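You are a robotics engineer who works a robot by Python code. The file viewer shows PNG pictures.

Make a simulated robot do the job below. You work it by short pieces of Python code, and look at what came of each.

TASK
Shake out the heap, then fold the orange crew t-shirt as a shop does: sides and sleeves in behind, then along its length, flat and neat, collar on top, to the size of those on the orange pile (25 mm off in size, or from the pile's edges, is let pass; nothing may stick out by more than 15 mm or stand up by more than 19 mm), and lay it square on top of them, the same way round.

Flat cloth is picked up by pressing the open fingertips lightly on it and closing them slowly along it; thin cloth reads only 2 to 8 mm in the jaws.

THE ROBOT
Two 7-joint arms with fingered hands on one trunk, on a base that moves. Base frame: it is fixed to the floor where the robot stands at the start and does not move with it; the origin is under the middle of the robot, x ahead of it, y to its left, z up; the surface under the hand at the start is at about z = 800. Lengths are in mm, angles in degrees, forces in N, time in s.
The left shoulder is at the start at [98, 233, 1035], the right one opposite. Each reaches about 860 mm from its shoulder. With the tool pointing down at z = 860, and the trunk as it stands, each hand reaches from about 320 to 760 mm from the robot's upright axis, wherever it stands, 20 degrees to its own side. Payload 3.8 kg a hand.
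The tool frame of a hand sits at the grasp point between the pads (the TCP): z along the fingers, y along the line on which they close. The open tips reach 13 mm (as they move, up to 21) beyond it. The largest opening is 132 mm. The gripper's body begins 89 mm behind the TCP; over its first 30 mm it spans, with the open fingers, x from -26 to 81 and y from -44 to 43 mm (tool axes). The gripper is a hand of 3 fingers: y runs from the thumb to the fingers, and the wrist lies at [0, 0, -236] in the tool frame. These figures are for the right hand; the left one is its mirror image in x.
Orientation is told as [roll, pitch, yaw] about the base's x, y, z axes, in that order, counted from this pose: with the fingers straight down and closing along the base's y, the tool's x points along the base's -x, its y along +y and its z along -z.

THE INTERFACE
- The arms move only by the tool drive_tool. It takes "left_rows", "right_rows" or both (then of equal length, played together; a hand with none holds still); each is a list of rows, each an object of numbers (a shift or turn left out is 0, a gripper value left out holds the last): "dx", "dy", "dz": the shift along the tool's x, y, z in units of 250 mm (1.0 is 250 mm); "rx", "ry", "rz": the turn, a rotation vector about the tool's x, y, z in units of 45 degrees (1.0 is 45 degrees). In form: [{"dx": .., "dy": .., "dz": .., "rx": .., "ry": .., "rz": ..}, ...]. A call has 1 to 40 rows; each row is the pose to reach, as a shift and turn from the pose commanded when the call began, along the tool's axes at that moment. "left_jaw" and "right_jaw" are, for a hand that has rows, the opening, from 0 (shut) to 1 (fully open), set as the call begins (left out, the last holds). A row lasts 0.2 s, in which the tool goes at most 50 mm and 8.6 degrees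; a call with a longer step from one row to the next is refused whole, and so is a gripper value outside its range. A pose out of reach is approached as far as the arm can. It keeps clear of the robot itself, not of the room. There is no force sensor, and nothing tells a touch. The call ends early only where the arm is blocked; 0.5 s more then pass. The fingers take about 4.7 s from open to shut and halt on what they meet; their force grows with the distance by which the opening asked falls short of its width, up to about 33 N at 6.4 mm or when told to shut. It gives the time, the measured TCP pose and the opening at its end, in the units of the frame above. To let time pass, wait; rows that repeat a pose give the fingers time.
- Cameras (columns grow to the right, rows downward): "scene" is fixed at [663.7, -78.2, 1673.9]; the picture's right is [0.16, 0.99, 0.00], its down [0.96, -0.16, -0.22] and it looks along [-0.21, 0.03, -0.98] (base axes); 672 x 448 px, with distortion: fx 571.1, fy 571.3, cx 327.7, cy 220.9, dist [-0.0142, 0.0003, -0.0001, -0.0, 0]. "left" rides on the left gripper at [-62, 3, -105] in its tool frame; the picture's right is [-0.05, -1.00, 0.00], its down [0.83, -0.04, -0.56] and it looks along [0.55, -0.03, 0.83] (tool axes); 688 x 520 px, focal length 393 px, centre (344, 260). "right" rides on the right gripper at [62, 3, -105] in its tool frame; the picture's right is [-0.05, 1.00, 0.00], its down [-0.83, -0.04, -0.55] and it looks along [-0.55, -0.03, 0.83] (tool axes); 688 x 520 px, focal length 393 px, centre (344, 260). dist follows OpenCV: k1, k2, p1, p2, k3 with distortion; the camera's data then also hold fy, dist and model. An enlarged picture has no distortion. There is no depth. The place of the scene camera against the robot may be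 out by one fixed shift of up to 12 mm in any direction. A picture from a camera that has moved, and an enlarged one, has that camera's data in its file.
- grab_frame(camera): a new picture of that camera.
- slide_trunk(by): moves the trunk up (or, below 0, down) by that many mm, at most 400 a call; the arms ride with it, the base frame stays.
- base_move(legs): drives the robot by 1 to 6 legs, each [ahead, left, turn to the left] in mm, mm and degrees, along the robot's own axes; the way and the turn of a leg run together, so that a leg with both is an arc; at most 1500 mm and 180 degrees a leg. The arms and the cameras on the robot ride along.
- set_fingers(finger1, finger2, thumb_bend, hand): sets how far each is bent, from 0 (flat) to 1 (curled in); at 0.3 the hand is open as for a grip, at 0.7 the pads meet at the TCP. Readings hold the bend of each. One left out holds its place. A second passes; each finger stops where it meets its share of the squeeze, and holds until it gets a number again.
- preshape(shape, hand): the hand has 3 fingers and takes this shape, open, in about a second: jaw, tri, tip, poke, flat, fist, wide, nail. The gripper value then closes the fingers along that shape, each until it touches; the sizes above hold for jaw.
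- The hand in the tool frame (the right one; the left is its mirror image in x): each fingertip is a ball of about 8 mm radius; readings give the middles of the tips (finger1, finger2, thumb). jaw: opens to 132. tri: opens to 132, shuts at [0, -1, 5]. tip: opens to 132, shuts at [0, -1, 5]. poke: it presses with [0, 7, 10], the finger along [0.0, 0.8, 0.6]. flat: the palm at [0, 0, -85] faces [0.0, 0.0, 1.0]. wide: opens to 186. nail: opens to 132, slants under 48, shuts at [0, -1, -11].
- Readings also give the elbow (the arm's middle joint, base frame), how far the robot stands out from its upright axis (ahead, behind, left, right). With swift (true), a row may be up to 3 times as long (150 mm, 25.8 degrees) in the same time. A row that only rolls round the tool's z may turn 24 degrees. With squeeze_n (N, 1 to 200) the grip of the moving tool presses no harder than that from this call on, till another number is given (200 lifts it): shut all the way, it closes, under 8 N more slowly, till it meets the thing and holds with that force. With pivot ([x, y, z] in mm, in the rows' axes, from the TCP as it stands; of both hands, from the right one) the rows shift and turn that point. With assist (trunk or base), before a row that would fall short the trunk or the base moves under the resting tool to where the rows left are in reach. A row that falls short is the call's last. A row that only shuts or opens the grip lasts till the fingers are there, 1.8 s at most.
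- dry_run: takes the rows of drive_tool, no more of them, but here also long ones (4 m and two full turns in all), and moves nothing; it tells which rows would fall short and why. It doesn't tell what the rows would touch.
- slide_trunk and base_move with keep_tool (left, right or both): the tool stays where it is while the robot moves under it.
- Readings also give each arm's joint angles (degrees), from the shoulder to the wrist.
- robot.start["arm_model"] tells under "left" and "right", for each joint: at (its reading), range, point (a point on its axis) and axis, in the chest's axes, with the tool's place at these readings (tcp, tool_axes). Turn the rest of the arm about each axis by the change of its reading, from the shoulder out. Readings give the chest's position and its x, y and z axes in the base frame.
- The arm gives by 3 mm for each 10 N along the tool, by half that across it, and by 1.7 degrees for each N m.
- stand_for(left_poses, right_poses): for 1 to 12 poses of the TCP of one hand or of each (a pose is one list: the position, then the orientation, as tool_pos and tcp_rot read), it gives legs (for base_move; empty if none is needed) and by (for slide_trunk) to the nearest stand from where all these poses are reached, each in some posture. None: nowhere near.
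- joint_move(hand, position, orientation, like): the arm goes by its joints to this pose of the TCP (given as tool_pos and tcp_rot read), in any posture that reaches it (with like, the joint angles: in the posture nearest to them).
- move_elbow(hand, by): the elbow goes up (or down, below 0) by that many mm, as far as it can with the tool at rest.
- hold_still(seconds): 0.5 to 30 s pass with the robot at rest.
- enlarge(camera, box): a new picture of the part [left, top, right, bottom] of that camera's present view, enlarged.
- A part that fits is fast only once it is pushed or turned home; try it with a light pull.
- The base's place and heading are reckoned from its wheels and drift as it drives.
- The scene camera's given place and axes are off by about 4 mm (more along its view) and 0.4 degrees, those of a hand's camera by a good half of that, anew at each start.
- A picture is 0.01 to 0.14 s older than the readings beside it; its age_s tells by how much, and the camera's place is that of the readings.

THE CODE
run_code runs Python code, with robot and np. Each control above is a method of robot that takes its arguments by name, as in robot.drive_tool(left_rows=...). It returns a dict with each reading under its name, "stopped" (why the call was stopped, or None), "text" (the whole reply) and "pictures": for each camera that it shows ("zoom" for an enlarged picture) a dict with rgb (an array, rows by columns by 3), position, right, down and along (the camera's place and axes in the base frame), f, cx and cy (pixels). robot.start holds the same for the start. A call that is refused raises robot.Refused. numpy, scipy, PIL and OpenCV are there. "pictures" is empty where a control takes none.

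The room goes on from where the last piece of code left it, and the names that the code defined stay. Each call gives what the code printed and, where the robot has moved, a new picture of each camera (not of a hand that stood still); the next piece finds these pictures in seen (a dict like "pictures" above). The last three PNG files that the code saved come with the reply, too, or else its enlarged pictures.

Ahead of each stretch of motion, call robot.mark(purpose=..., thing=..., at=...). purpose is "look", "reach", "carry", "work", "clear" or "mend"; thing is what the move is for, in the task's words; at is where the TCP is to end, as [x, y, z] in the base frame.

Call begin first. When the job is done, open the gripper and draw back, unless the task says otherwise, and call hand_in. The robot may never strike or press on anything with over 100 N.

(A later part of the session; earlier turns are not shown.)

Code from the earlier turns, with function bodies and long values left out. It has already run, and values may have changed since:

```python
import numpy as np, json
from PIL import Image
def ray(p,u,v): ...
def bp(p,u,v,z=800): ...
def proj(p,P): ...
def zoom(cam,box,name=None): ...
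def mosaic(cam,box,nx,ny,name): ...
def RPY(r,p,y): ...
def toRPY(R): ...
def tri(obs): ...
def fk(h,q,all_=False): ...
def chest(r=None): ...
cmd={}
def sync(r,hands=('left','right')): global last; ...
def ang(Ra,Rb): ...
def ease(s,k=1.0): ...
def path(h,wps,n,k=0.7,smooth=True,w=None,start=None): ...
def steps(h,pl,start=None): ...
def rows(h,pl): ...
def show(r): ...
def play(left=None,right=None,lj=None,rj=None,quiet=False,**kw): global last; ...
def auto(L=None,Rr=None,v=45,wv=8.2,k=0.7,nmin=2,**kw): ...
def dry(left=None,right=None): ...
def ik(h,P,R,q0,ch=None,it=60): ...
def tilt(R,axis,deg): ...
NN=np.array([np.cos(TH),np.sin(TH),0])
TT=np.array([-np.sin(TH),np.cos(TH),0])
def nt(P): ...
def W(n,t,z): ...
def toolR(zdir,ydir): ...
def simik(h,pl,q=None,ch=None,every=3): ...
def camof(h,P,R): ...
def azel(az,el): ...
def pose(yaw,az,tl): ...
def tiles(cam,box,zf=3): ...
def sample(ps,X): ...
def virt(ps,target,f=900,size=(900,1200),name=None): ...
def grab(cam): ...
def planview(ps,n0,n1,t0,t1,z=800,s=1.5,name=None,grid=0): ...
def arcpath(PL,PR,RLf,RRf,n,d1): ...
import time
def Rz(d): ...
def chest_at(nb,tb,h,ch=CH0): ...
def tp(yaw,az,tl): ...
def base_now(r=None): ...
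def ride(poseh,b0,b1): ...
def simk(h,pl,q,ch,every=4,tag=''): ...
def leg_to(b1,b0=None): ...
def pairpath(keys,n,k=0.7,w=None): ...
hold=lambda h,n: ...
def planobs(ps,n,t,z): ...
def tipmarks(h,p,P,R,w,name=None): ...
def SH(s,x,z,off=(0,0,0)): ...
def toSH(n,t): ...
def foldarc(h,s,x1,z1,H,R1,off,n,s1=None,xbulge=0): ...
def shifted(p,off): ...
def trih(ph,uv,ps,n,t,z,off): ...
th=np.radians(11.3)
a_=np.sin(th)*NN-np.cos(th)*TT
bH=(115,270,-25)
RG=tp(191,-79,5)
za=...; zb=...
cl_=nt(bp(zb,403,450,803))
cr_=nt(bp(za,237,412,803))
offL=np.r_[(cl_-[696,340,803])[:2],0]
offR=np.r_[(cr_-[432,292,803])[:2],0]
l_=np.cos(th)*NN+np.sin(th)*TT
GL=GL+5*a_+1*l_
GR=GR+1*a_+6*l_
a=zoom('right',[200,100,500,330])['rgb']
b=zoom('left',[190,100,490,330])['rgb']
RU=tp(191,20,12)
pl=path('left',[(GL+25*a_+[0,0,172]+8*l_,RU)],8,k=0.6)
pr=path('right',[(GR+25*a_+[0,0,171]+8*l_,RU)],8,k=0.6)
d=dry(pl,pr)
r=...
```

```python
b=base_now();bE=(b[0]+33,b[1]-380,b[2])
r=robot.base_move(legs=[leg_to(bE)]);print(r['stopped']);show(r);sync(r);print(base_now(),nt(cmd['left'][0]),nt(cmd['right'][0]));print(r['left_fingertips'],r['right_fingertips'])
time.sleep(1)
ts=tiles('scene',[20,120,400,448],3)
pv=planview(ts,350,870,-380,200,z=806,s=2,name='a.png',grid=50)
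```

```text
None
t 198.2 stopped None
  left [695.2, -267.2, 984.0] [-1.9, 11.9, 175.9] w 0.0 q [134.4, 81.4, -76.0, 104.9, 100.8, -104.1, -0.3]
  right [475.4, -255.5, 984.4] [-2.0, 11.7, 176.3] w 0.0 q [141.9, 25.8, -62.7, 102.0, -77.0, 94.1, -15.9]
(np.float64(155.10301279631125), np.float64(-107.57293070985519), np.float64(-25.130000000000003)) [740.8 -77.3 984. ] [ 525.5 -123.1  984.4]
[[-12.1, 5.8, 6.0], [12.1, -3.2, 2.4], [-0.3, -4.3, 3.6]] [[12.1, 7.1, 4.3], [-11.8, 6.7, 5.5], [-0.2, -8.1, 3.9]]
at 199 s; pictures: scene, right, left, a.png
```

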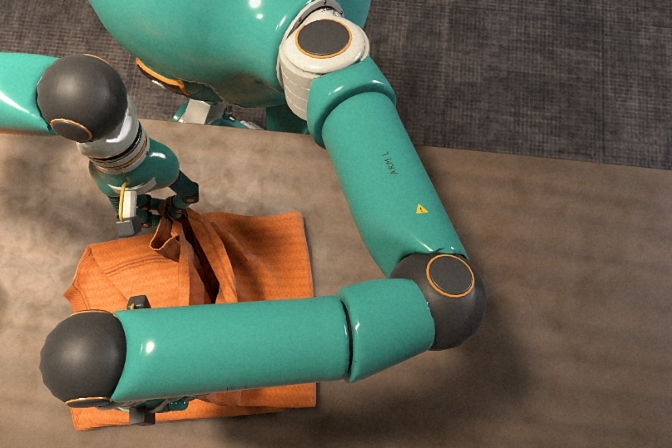

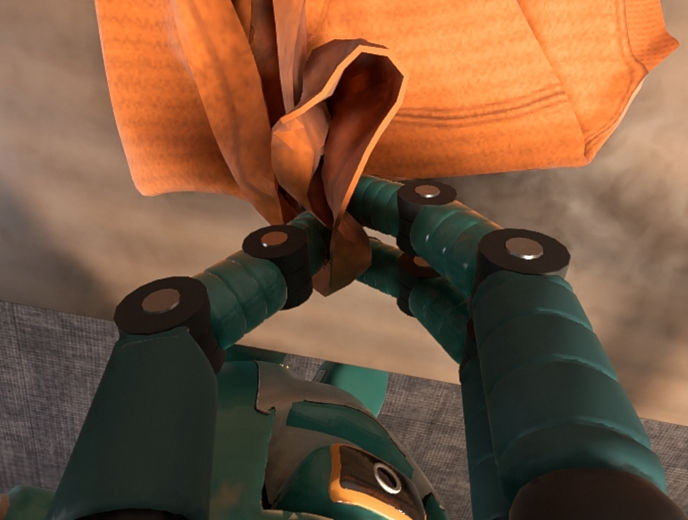

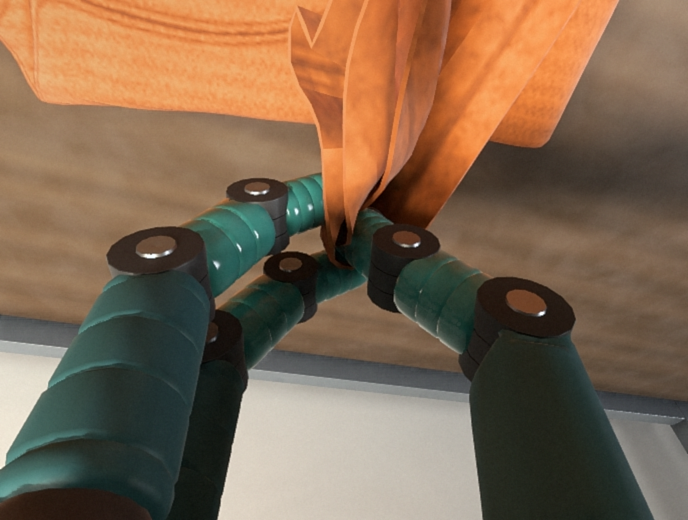

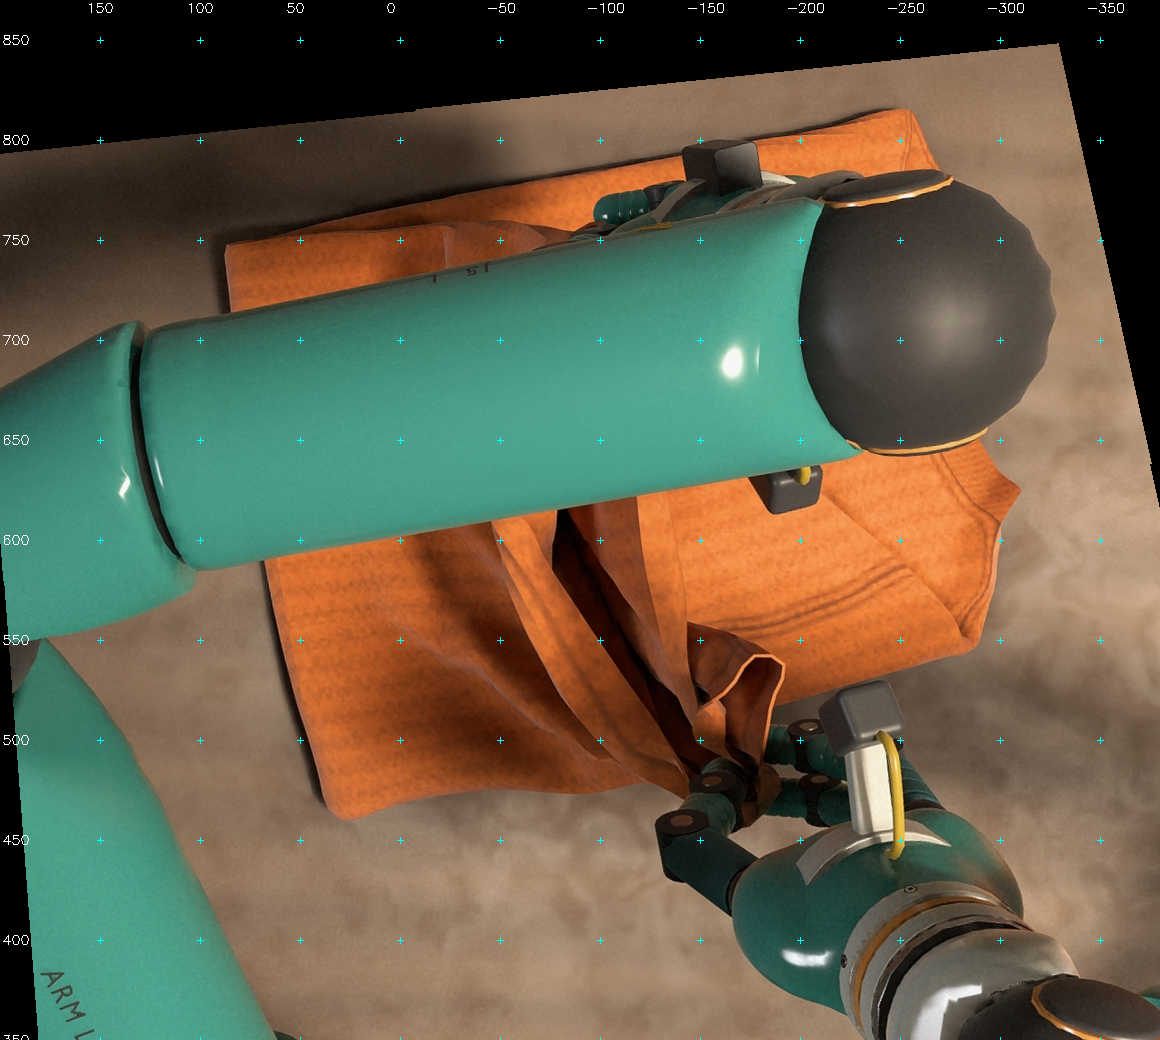

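```python
Lg=grab('left');Rg=grab('right')
cf=bp(Lg,40,101,808);cn=bp(Rg,588,165,808);print(nt(cf),nt(cn))
offL=np.r_[(nt(cf)-[815,-254,0])[:2],0];offR=np.r_[(nt(cn)-[545,-288,0])[:2],0];print(offL,offR)
TLf=cf+(-32*l_-32*a_);TRf=cn+(32*l_-32*a_);TLf[2]=832;TRf[2]=832
print(nt(TLf),nt(TRf),np.linalg.norm((TLf-W(*offL))-(TRf-W(*offR))))
RF=tp(191,101,25)
pl=path('left',[(TLf-70*a_+[0,0,85],tp(191,70,18)),(TLf,RF)],11,k=0.6);pr=path('right',[(TRf-70*a_+[0,0,85],tp(191,70,18)),(TRf,RF)],11,k=0.6)
d=dry(pl,pr)
if 'every row' in d['text']:
    r=play(pl,pr);print(r['left_fingertips'],r['right_fingertips'])
    ts=tiles('scene',[20,120,400,448],3)
    pv=planview(ts,350,870,-380,200,z=812,s=2,name='a.png',grid=50)
```

```text
[ 820.8 -264.3  808. ] [ 548.1 -288.4  808. ]
[  5.8 -10.3   0. ] [ 3.1 -0.4  0. ]
[ 783.2 -239.2  832. ] [ 573.3 -250.7  832. ] 208.34874557070313
every row is in reach
left fingertips at the last pose, as now bent (base frame): [[682.0, -438.0, 825.0], [706.0, -432.0, 830.0], [694.0, -429.0, 830.0]]
right fingertips at the last pose, as now bent (base frame): [[500.0, -397.0, 824.0], [476.0, -395.0, 824.0], [489.0, -383.0, 832.0]]
t 201.5 stopped None
  left [693.4, -435.1, 831.9] [-25.2, 0.1, 175.8] w 0.0 q [126.8, 27.9, -93.7, 36.2, 99.3, -109.2, -21.0]
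  right [488.3, -392.2, 832.3] [-25.1, 0.3, 175.7] w 0.0 q [108.6, 44.0, -61.8, 99.8, -75.6, 82.2, -46.9]
[[-12.1, 5.8, 6.0], [12.1, -3.2, 2.4], [-0.3, -4.3, 3.6]] [[12.1, 6.6, 5.2], [-11.8, 6.7, 5.5], [-0.2, -8.1, 3.9]]
at 202 s; pictures: scene, right, left, a.png
```

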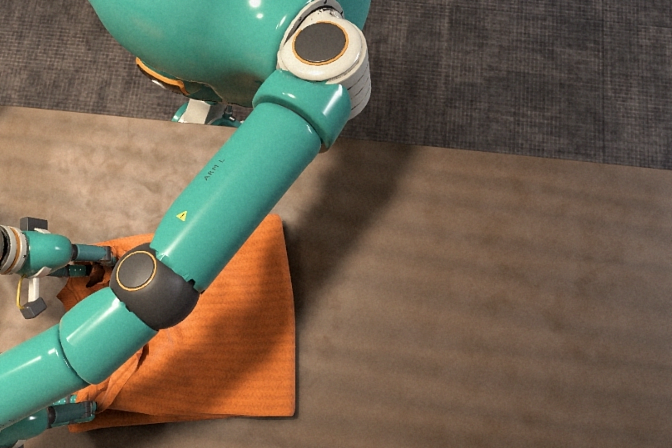

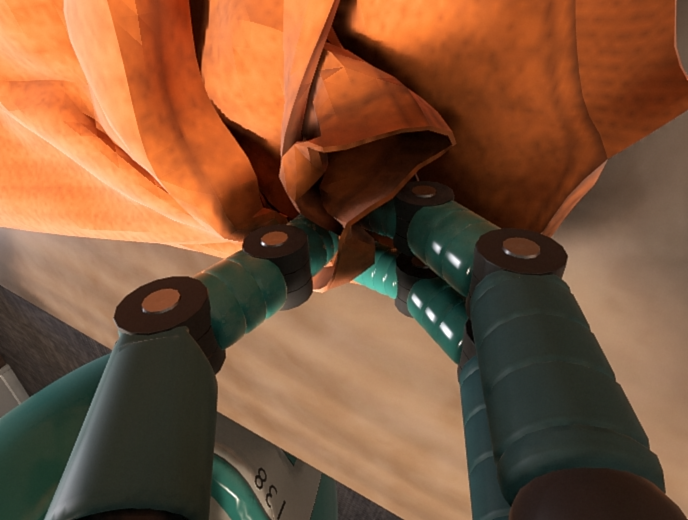

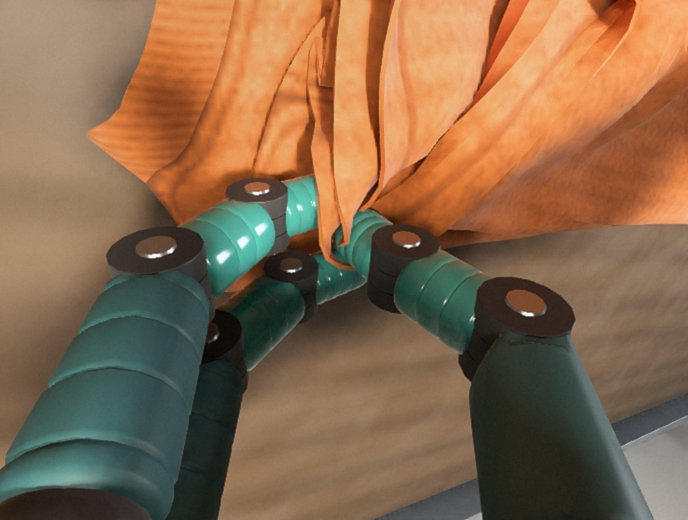

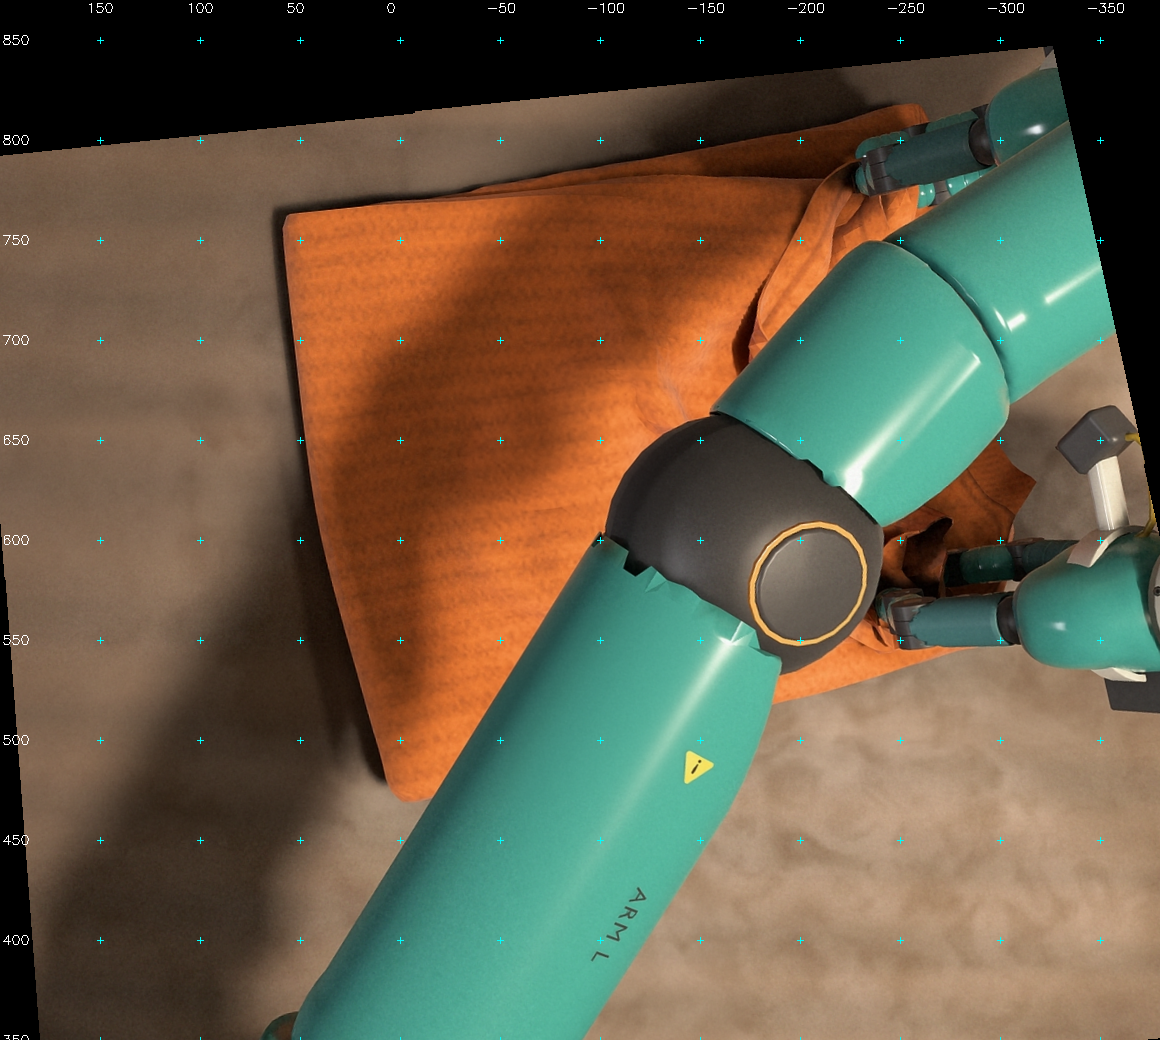

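```python
robot.mark(purpose='clear',thing='orange crew t-shirt',at=(TLf+[0,0,110]).tolist())
pl=hold('left',4)+path('left',[(TLf+18*a_+[0,0,40],RF),(TLf+[0,0,115]-10*l_,tp(191,60,5))],7)
pr=hold('right',4)+path('right',[(TRf+18*a_+[0,0,40],RF),(TRf+[0,0,115]+10*l_,tp(191,60,5))],7)
d=dry(pl,pr)
if 'every row' in d['text']:
    r=play(pl,pr,lj=40,rj=40);time.sleep(1)
    ts=tiles('scene',[20,120,400,448],3)
    pv=planview(ts,350,870,-380,200,z=812,s=2,name='a.png',grid=50)
```

```text
every row is in reach
left fingertips at the last pose, as now bent (base frame): [[672.0, -439.0, 941.0], [696.0, -432.0, 945.0], [684.0, -429.0, 943.0]]
right fingertips at the last pose, as now bent (base frame): [[510.0, -399.0, 942.0], [486.0, -398.0, 941.0], [499.0, -384.0, 943.0]]
t 205.6 stopped None
  left [683.8, -435.4, 946.6] [-3.7, 3.5, 175.9] w 38.9 q [135.7, 50.1, -84.7, 67.5, 103.8, -100.2, -6.9]
  right [498.2, -393.6, 946.4] [-3.9, 3.1, 175.8] w 39.4 q [130.3, 38.3, -64.3, 95.5, -75.9, 98.0, -37.2]
at 206 s; pictures: scene, right, left, a.png
```

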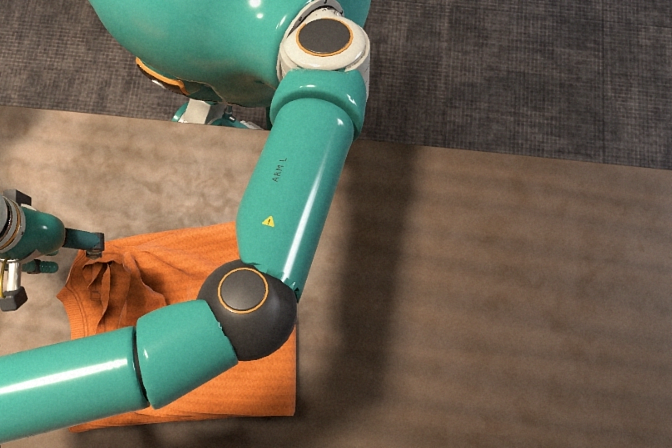

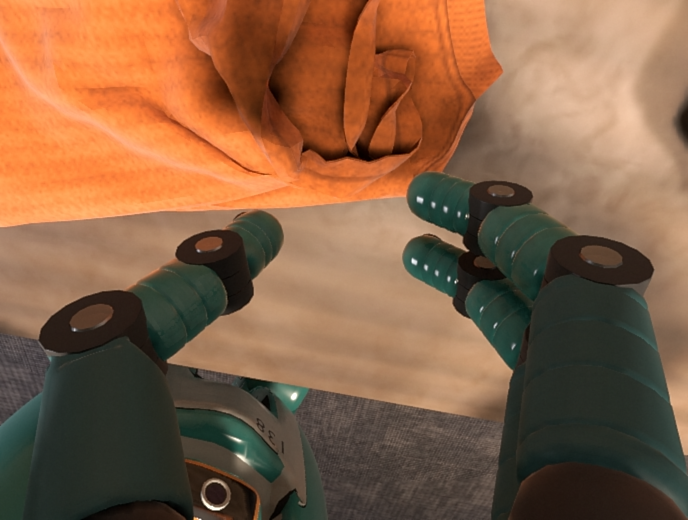

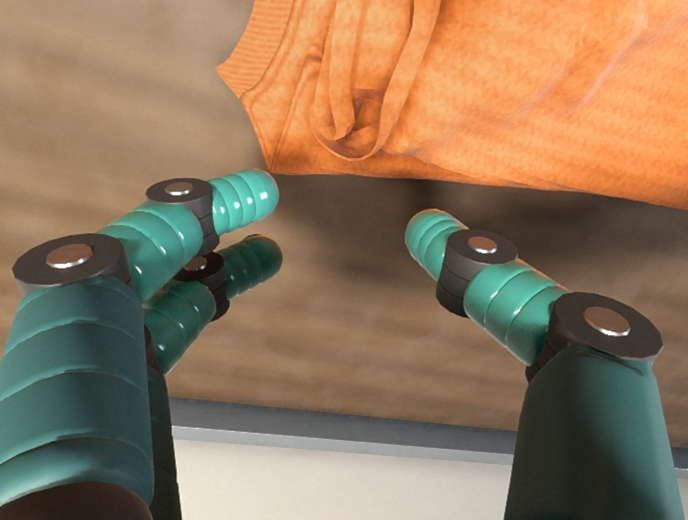

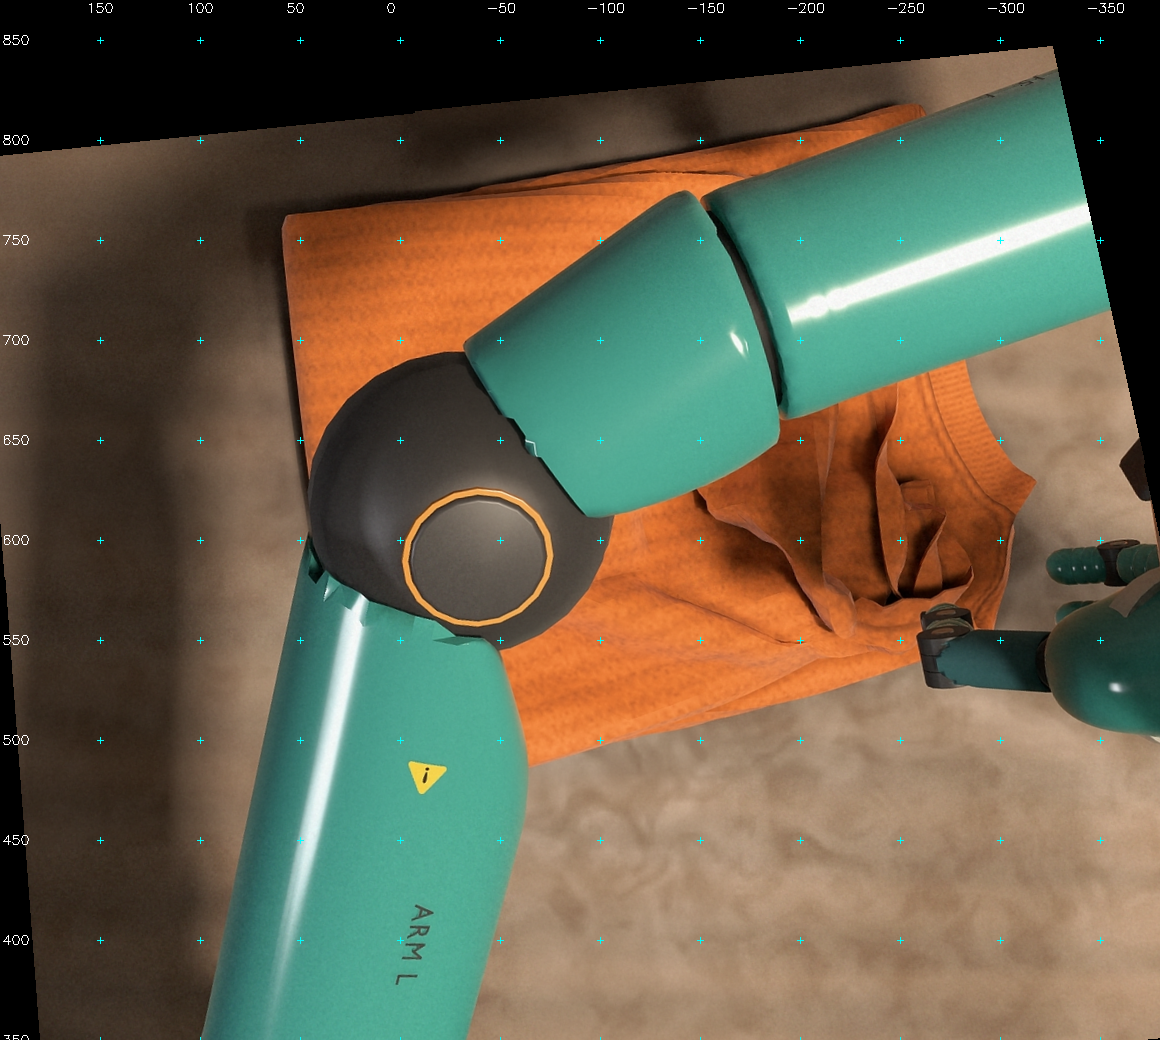

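```python
tl_=tiles('left',[190,0,688,230],4);tr=tiles('right',[60,0,520,230],4)
a=planview(tl_,700,840,-340,-80,z=818,s=4.5,grid=50)['im'];b=planview(tr,510,680,-340,-80,z=818,s=4.5,grid=50)['im']
Image.fromarray(np.vstack([a,b])).save('a.png')
t6=tiles('scene',[45,225,190,340],6)
planview(t6,510,700,-340,-80,z=818,s=4.5,name='b.png',grid=50);
```

```text
at 206 s; pictures: a.png, b.png
```

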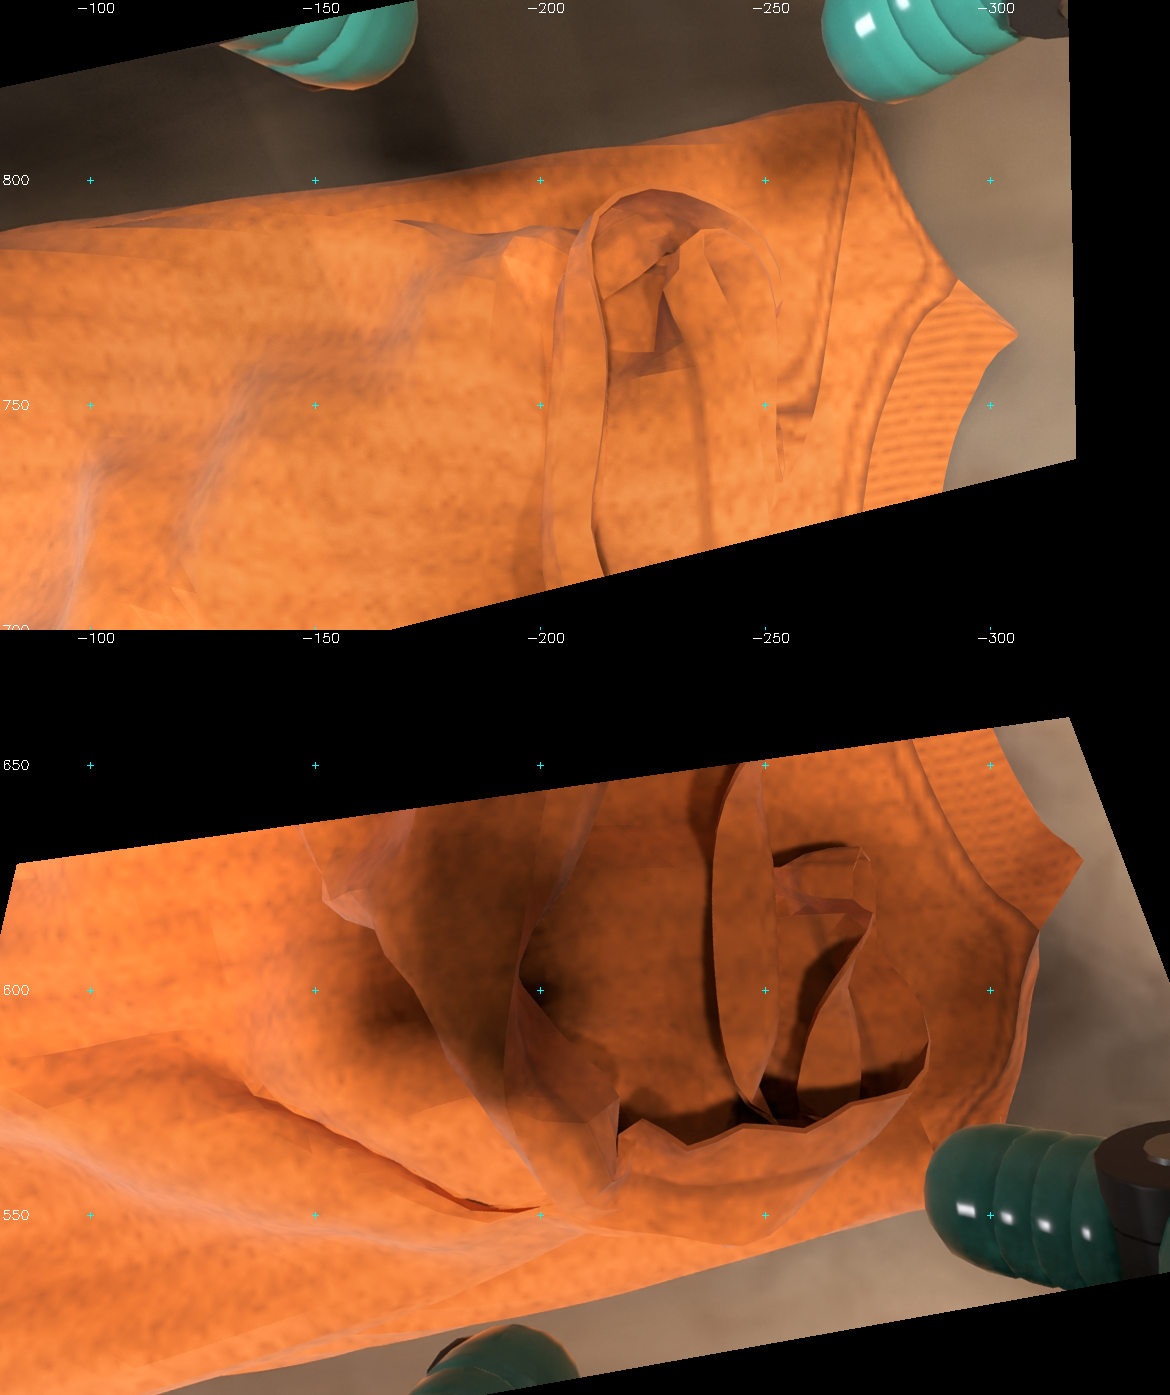

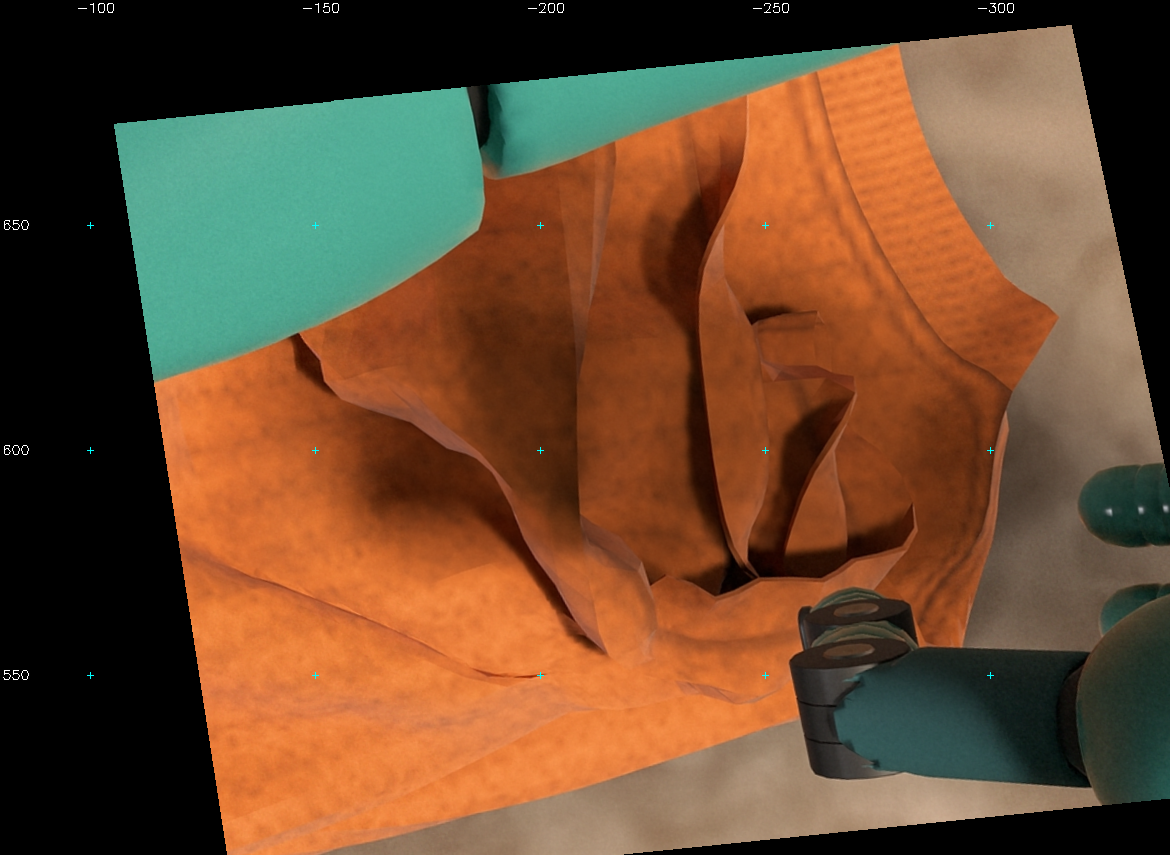

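```python
b=base_now();bG=(b[0]-5,-235,-25)
robot.mark(purpose='mend',thing='orange crew t-shirt (slack hem corners)',at=W(792,-228,829).tolist())
r=robot.base_move(legs=[leg_to(bG)]);print(r['stopped']);sync(r);print(base_now(),nt(cmd['left'][0]),nt(cmd['right'][0]))
PILE_L=tiles('left',[0,0,688,330],3);PILE_R=tiles('right',[300,0,688,330],3)
a=planview(PILE_L,700,980,-640,-200,z=855,s=2,grid=50)['im'];b=planview(PILE_R,480,700,-640,-200,z=855,s=2,grid=50)['im']
Image.fromarray(np.vstack([a,b])).save('b.png')
GL=W(792,-228,829);GR=W(560,-234,829);RGL=tp(108,0,0);RGR=tp(101,0,0)
pl,pr=auto([(GL+[0,0,62],RGL)],[(GR+[0,0,62],RGR)],v=40)
d=dry(pl+[(GL,RGL)],pr+[(GR,RGR)])
if 'every row' in d['text']:
    r=play(pl,pr,lj=30,rj=36)
    za=zoom('right',[200,20,500,250]);zb=zoom('left',[190,20,490,250])
    a=tipmarks('right',za,GR,RGR,36);b=tipmarks('left',zb,GL,RGL,30)
    Image.fromarray(np.hstack([b,a])).save('a.png')
```

```text
None
(np.float64(153.4944295976216), np.float64(-230.83011086619697), np.float64(-24.729999999999997)) [ 768.9 -368.9  946.8] [ 578.5 -376.7  946.9]
every row is in reach
left fingertips at the last pose, as now bent (base frame): [[677.0, -415.0, 824.0], [678.0, -439.0, 824.0], [735.0, -424.0, 825.0]]
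right fingertips at the last pose, as now bent (base frame): [[451.0, -381.0, 824.0], [453.0, -357.0, 823.0], [509.0, -373.0, 825.0]]
t 211.0 stopped None
  left [706.4, -425.3, 891.4] [-0.1, 0.0, 92.9] w 29.0 q [122.2, 74.7, -77.9, 87.0, 102.0, -94.5, -96.8]
  right [480.3, -371.0, 891.3] [-0.2, 0.2, 85.9] w 35.9 q [139.0, 15.9, -75.9, 85.3, -74.5, 90.0, 63.9]
at 211 s; pictures: scene, right, left, b.png, a.png
```

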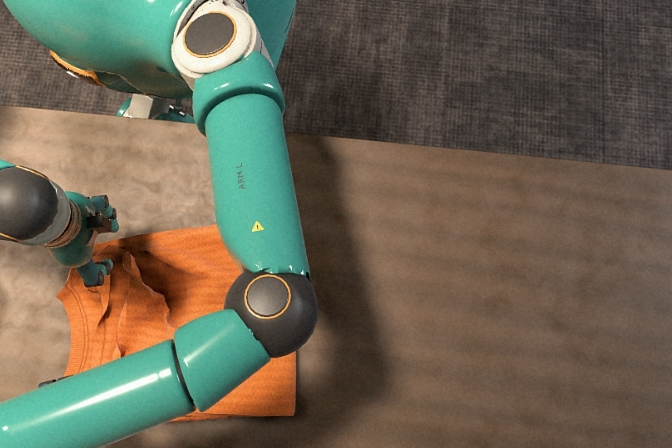

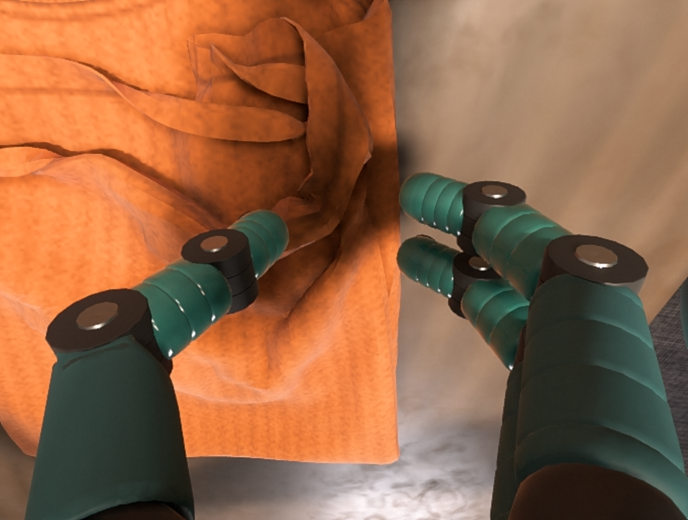

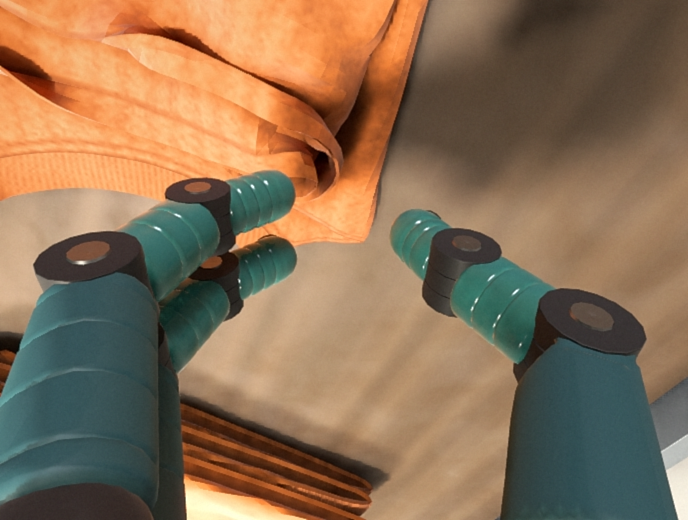

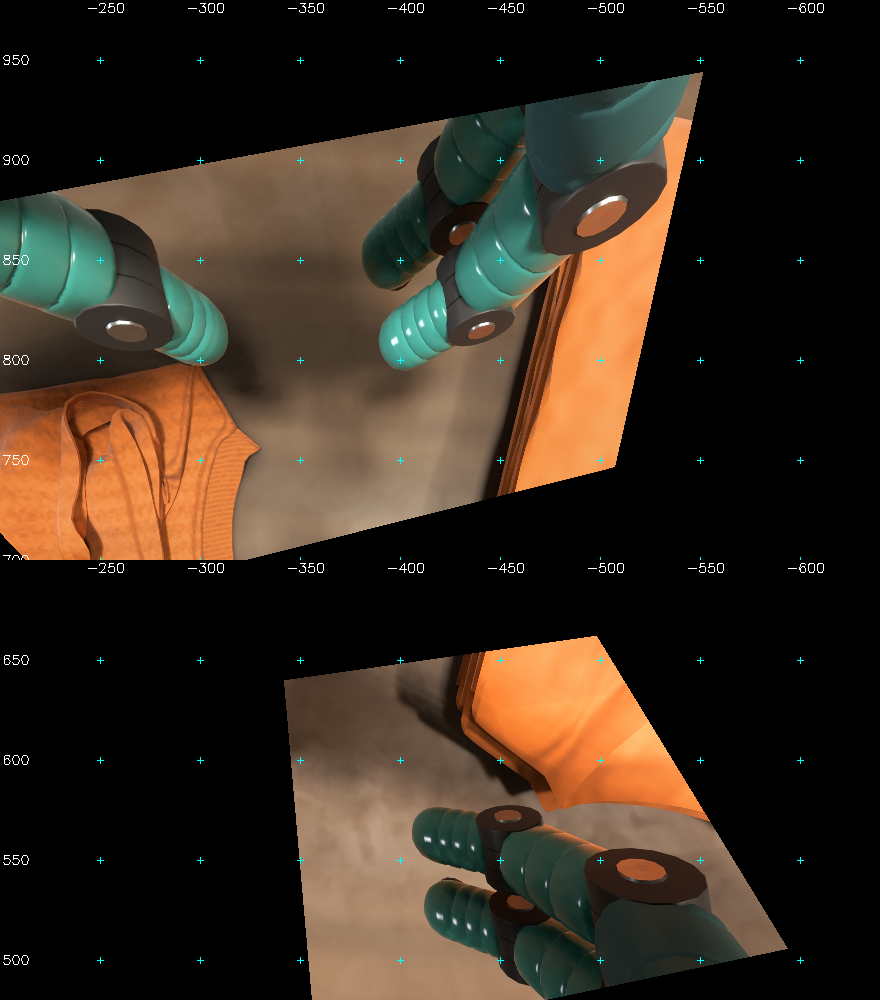

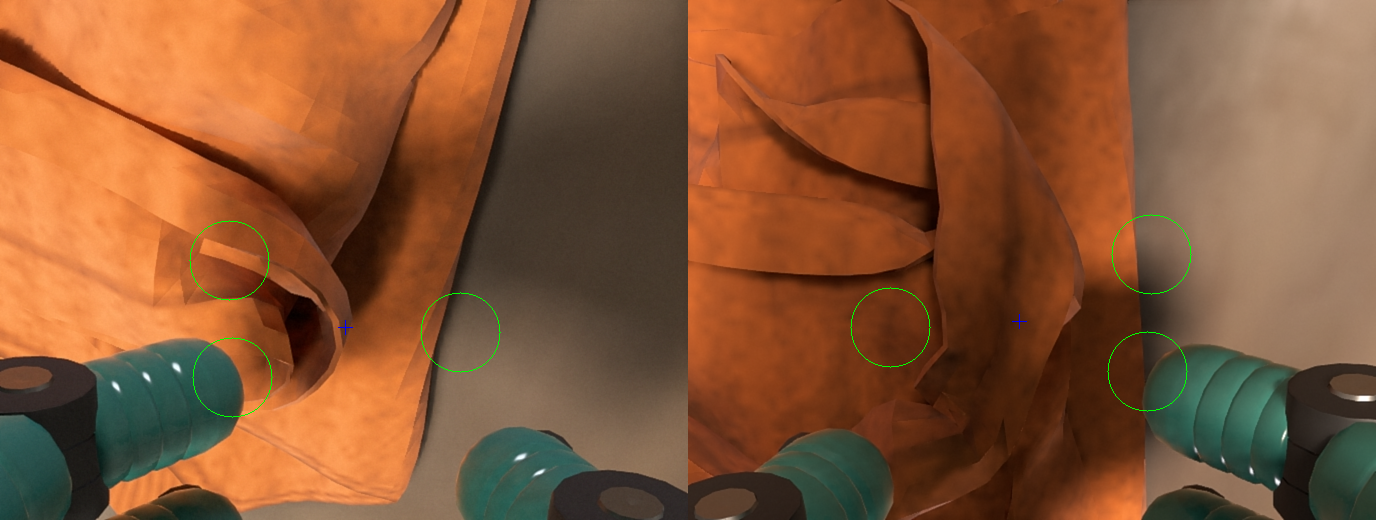

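```python
GL=W(789,-227,828);GR=W(562,-235,831)
pl=path('left',[(GL+[0,0,25],RGL),(GL,RGL)],6);pr=path('right',[(GR+[0,0,25],RGR),(GR,RGR)],6)
r=play(pl,pr)
r=play(hold('left',6),hold('right',6),lj=0,rj=0);print(r['left_fingertips'],r['right_fingertips'])
a=zoom('right',[200,100,500,330])['rgb'];b=zoom('left',[190,100,490,330])['rgb'];Image.fromarray(np.hstack([b,a])).save('a.png')
pl=path('left',[(GL+8*l_+6*a_+[0,0,28],tp(105,101,10))],4);pr=path('right',[(GR-8*l_+8*a_+[0,0,28],tp(101,101,10))],4)
r=play(pl,pr);print(r['left_fingertips'],r['right_fingertips'])
```

```text
t 212.6 stopped None
  left [702.9, -424.4, 827.7] [0.0, 0.0, 92.9] w 29.0 q [116.6, 74.7, -80.5, 90.5, 99.3, -86.8, -95.2]
  right [481.7, -372.7, 830.4] [-0.1, 0.2, 86.0] w 35.9 q [133.8, 14.6, -80.2, 87.4, -79.5, 85.1, 65.0]
t 214.9 stopped None
  left [702.9, -424.3, 827.9] [0.0, 0.0, 92.9] w 0.0 q [116.6, 74.7, -80.5, 90.5, 99.3, -86.8, -95.2]
  right [481.7, -372.8, 830.8] [-0.1, 0.2, 86.0] w 0.0 q [133.9, 14.7, -80.2, 87.4, -79.4, 85.1, 65.0]
[[-11.3, -10.6, -0.6], [11.7, -7.7, 0.1], [0.3, 9.9, -3.0]] [[11.7, 7.3, 6.1], [-11.9, 6.4, 6.7], [-0.5, -8.9, 6.3]]
t 216.7 stopped None
  left [710.7, -430.5, 855.9] [-0.6, -9.8, 89.9] w 0.0 q [121.2, 66.6, -82.3, 80.1, 98.5, -98.7, -100.0]
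  right [473.2, -380.7, 858.7] [-0.2, -10.0, 86.1] w 0.0 q [130.6, 22.7, -75.5, 93.2, -76.0, 81.0, 62.6]
[[-11.7, -5.9, 0.5], [12.1, -4.0, 1.7], [-0.2, 7.6, -1.9]] [[12.4, 6.6, 6.5], [-11.7, 6.1, 6.7], [0.0, -6.6, 5.4]]
at 217 s; pictures: scene, right, left, a.png
```

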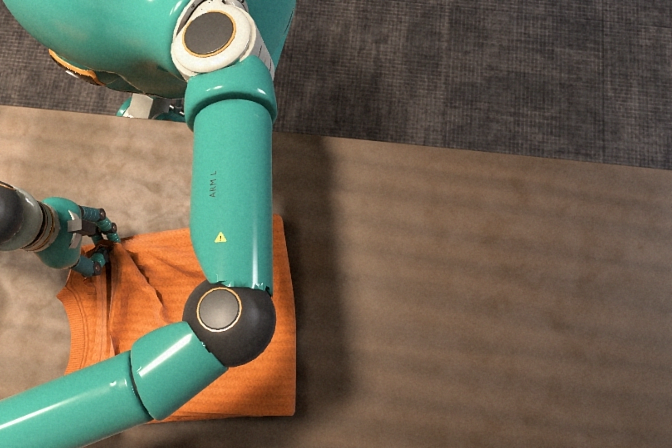

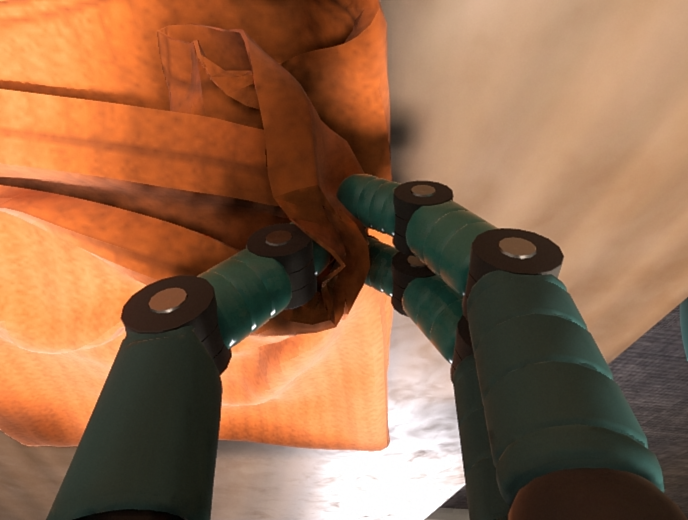

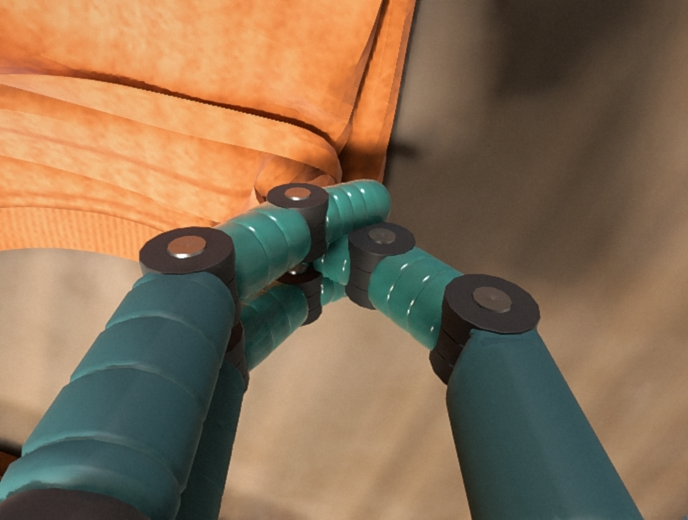

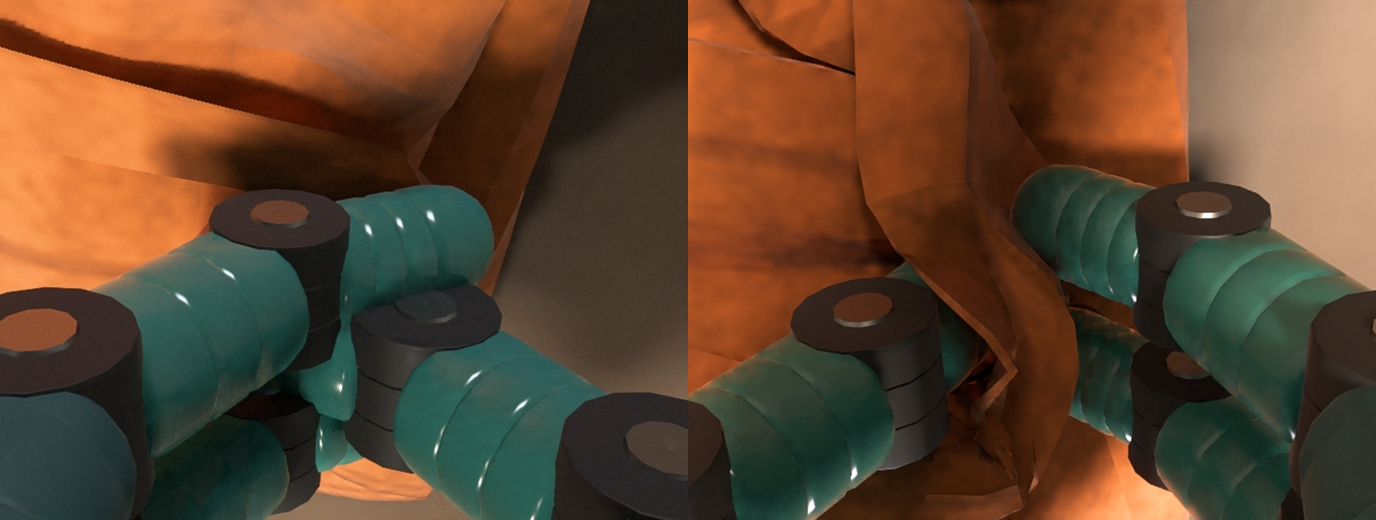

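```python
import inspect
print({h:(nt(cmd[h][0])) for h in cmd})
pl_=grab('left'); pr_=grab('right'); ps_=grab('scene')
from PIL import Image
Image.fromarray(pl_['rgb']).save('L.png'); Image.fromarray(pr_['rgb']).save('R.png'); Image.fromarray(ps_['rgb']).save('S.png')
```

```text
<lambda> (h, n)
{'left': array([ 798. , -231.3,  856. ]), 'right': array([ 555.7, -244.4,  859. ])}
at 219 s; pictures: L.png, R.png, S.png
```

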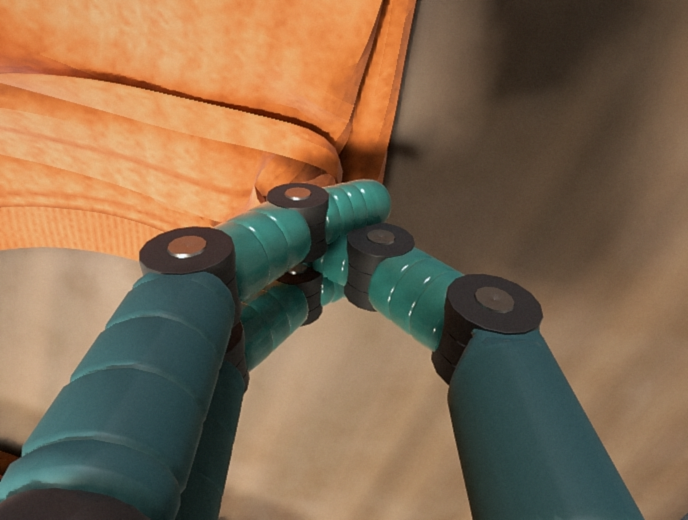

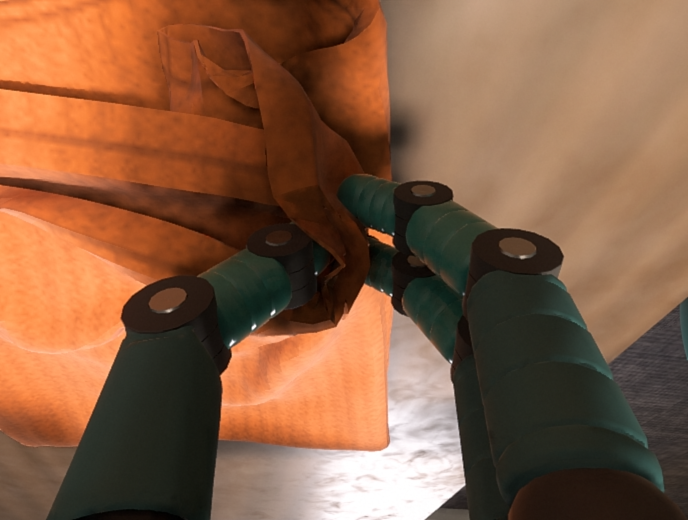

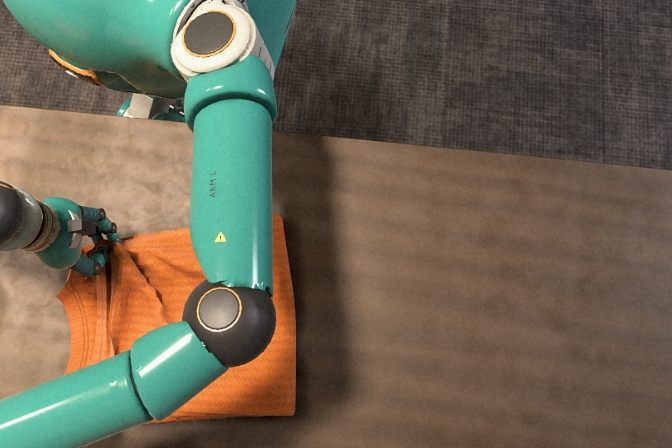

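```python
zoom('left',[190,30,450,230],'zl.png'); zoom('scene',[30,190,210,400],'zs.png'); zoom('right',[100,0,440,360],'zr.png')
```

```text
at 222 s; pictures: zl.png, zs.png, zr.png
```

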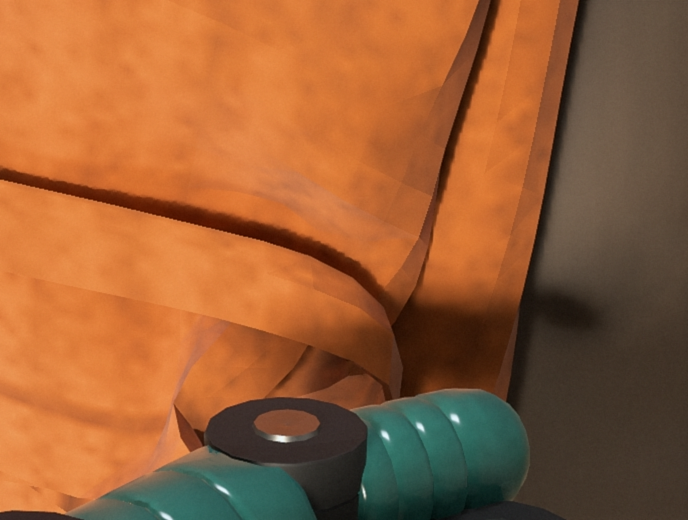

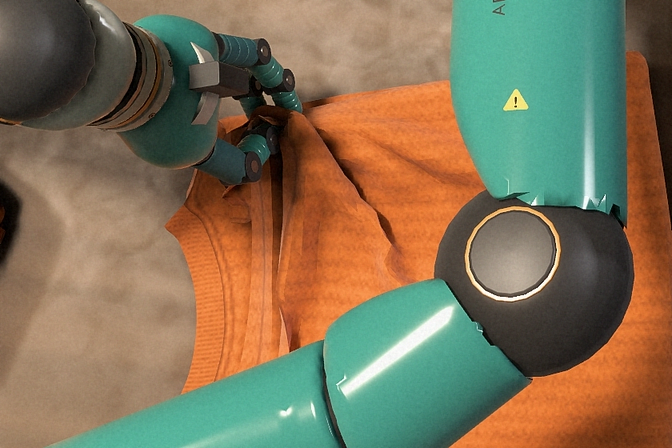

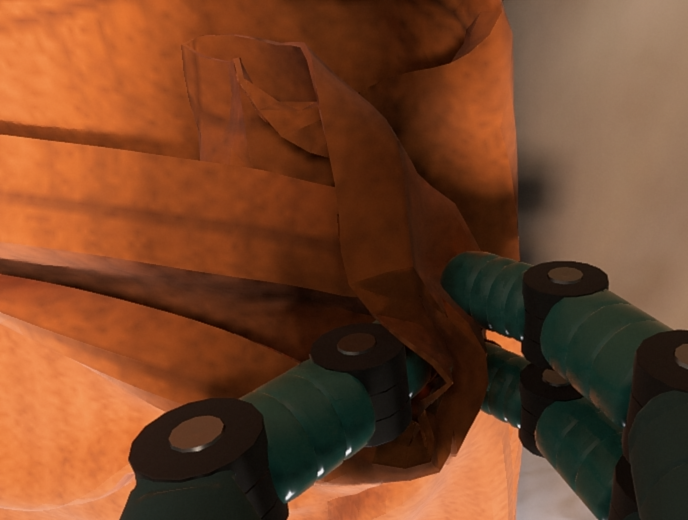

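```python
tl=tiles('left',[150,0,470,260],3)
planview(tl,720,850,-280,-150,z=818,s=6,name='pv.png',grid=10)
p=grab('left')
tipmarks('left',p,W(790,-226,820.5),tp(108,101,10),32,'tm.png')
```

```text
at 225 s; pictures: pv.png, tm.png
```

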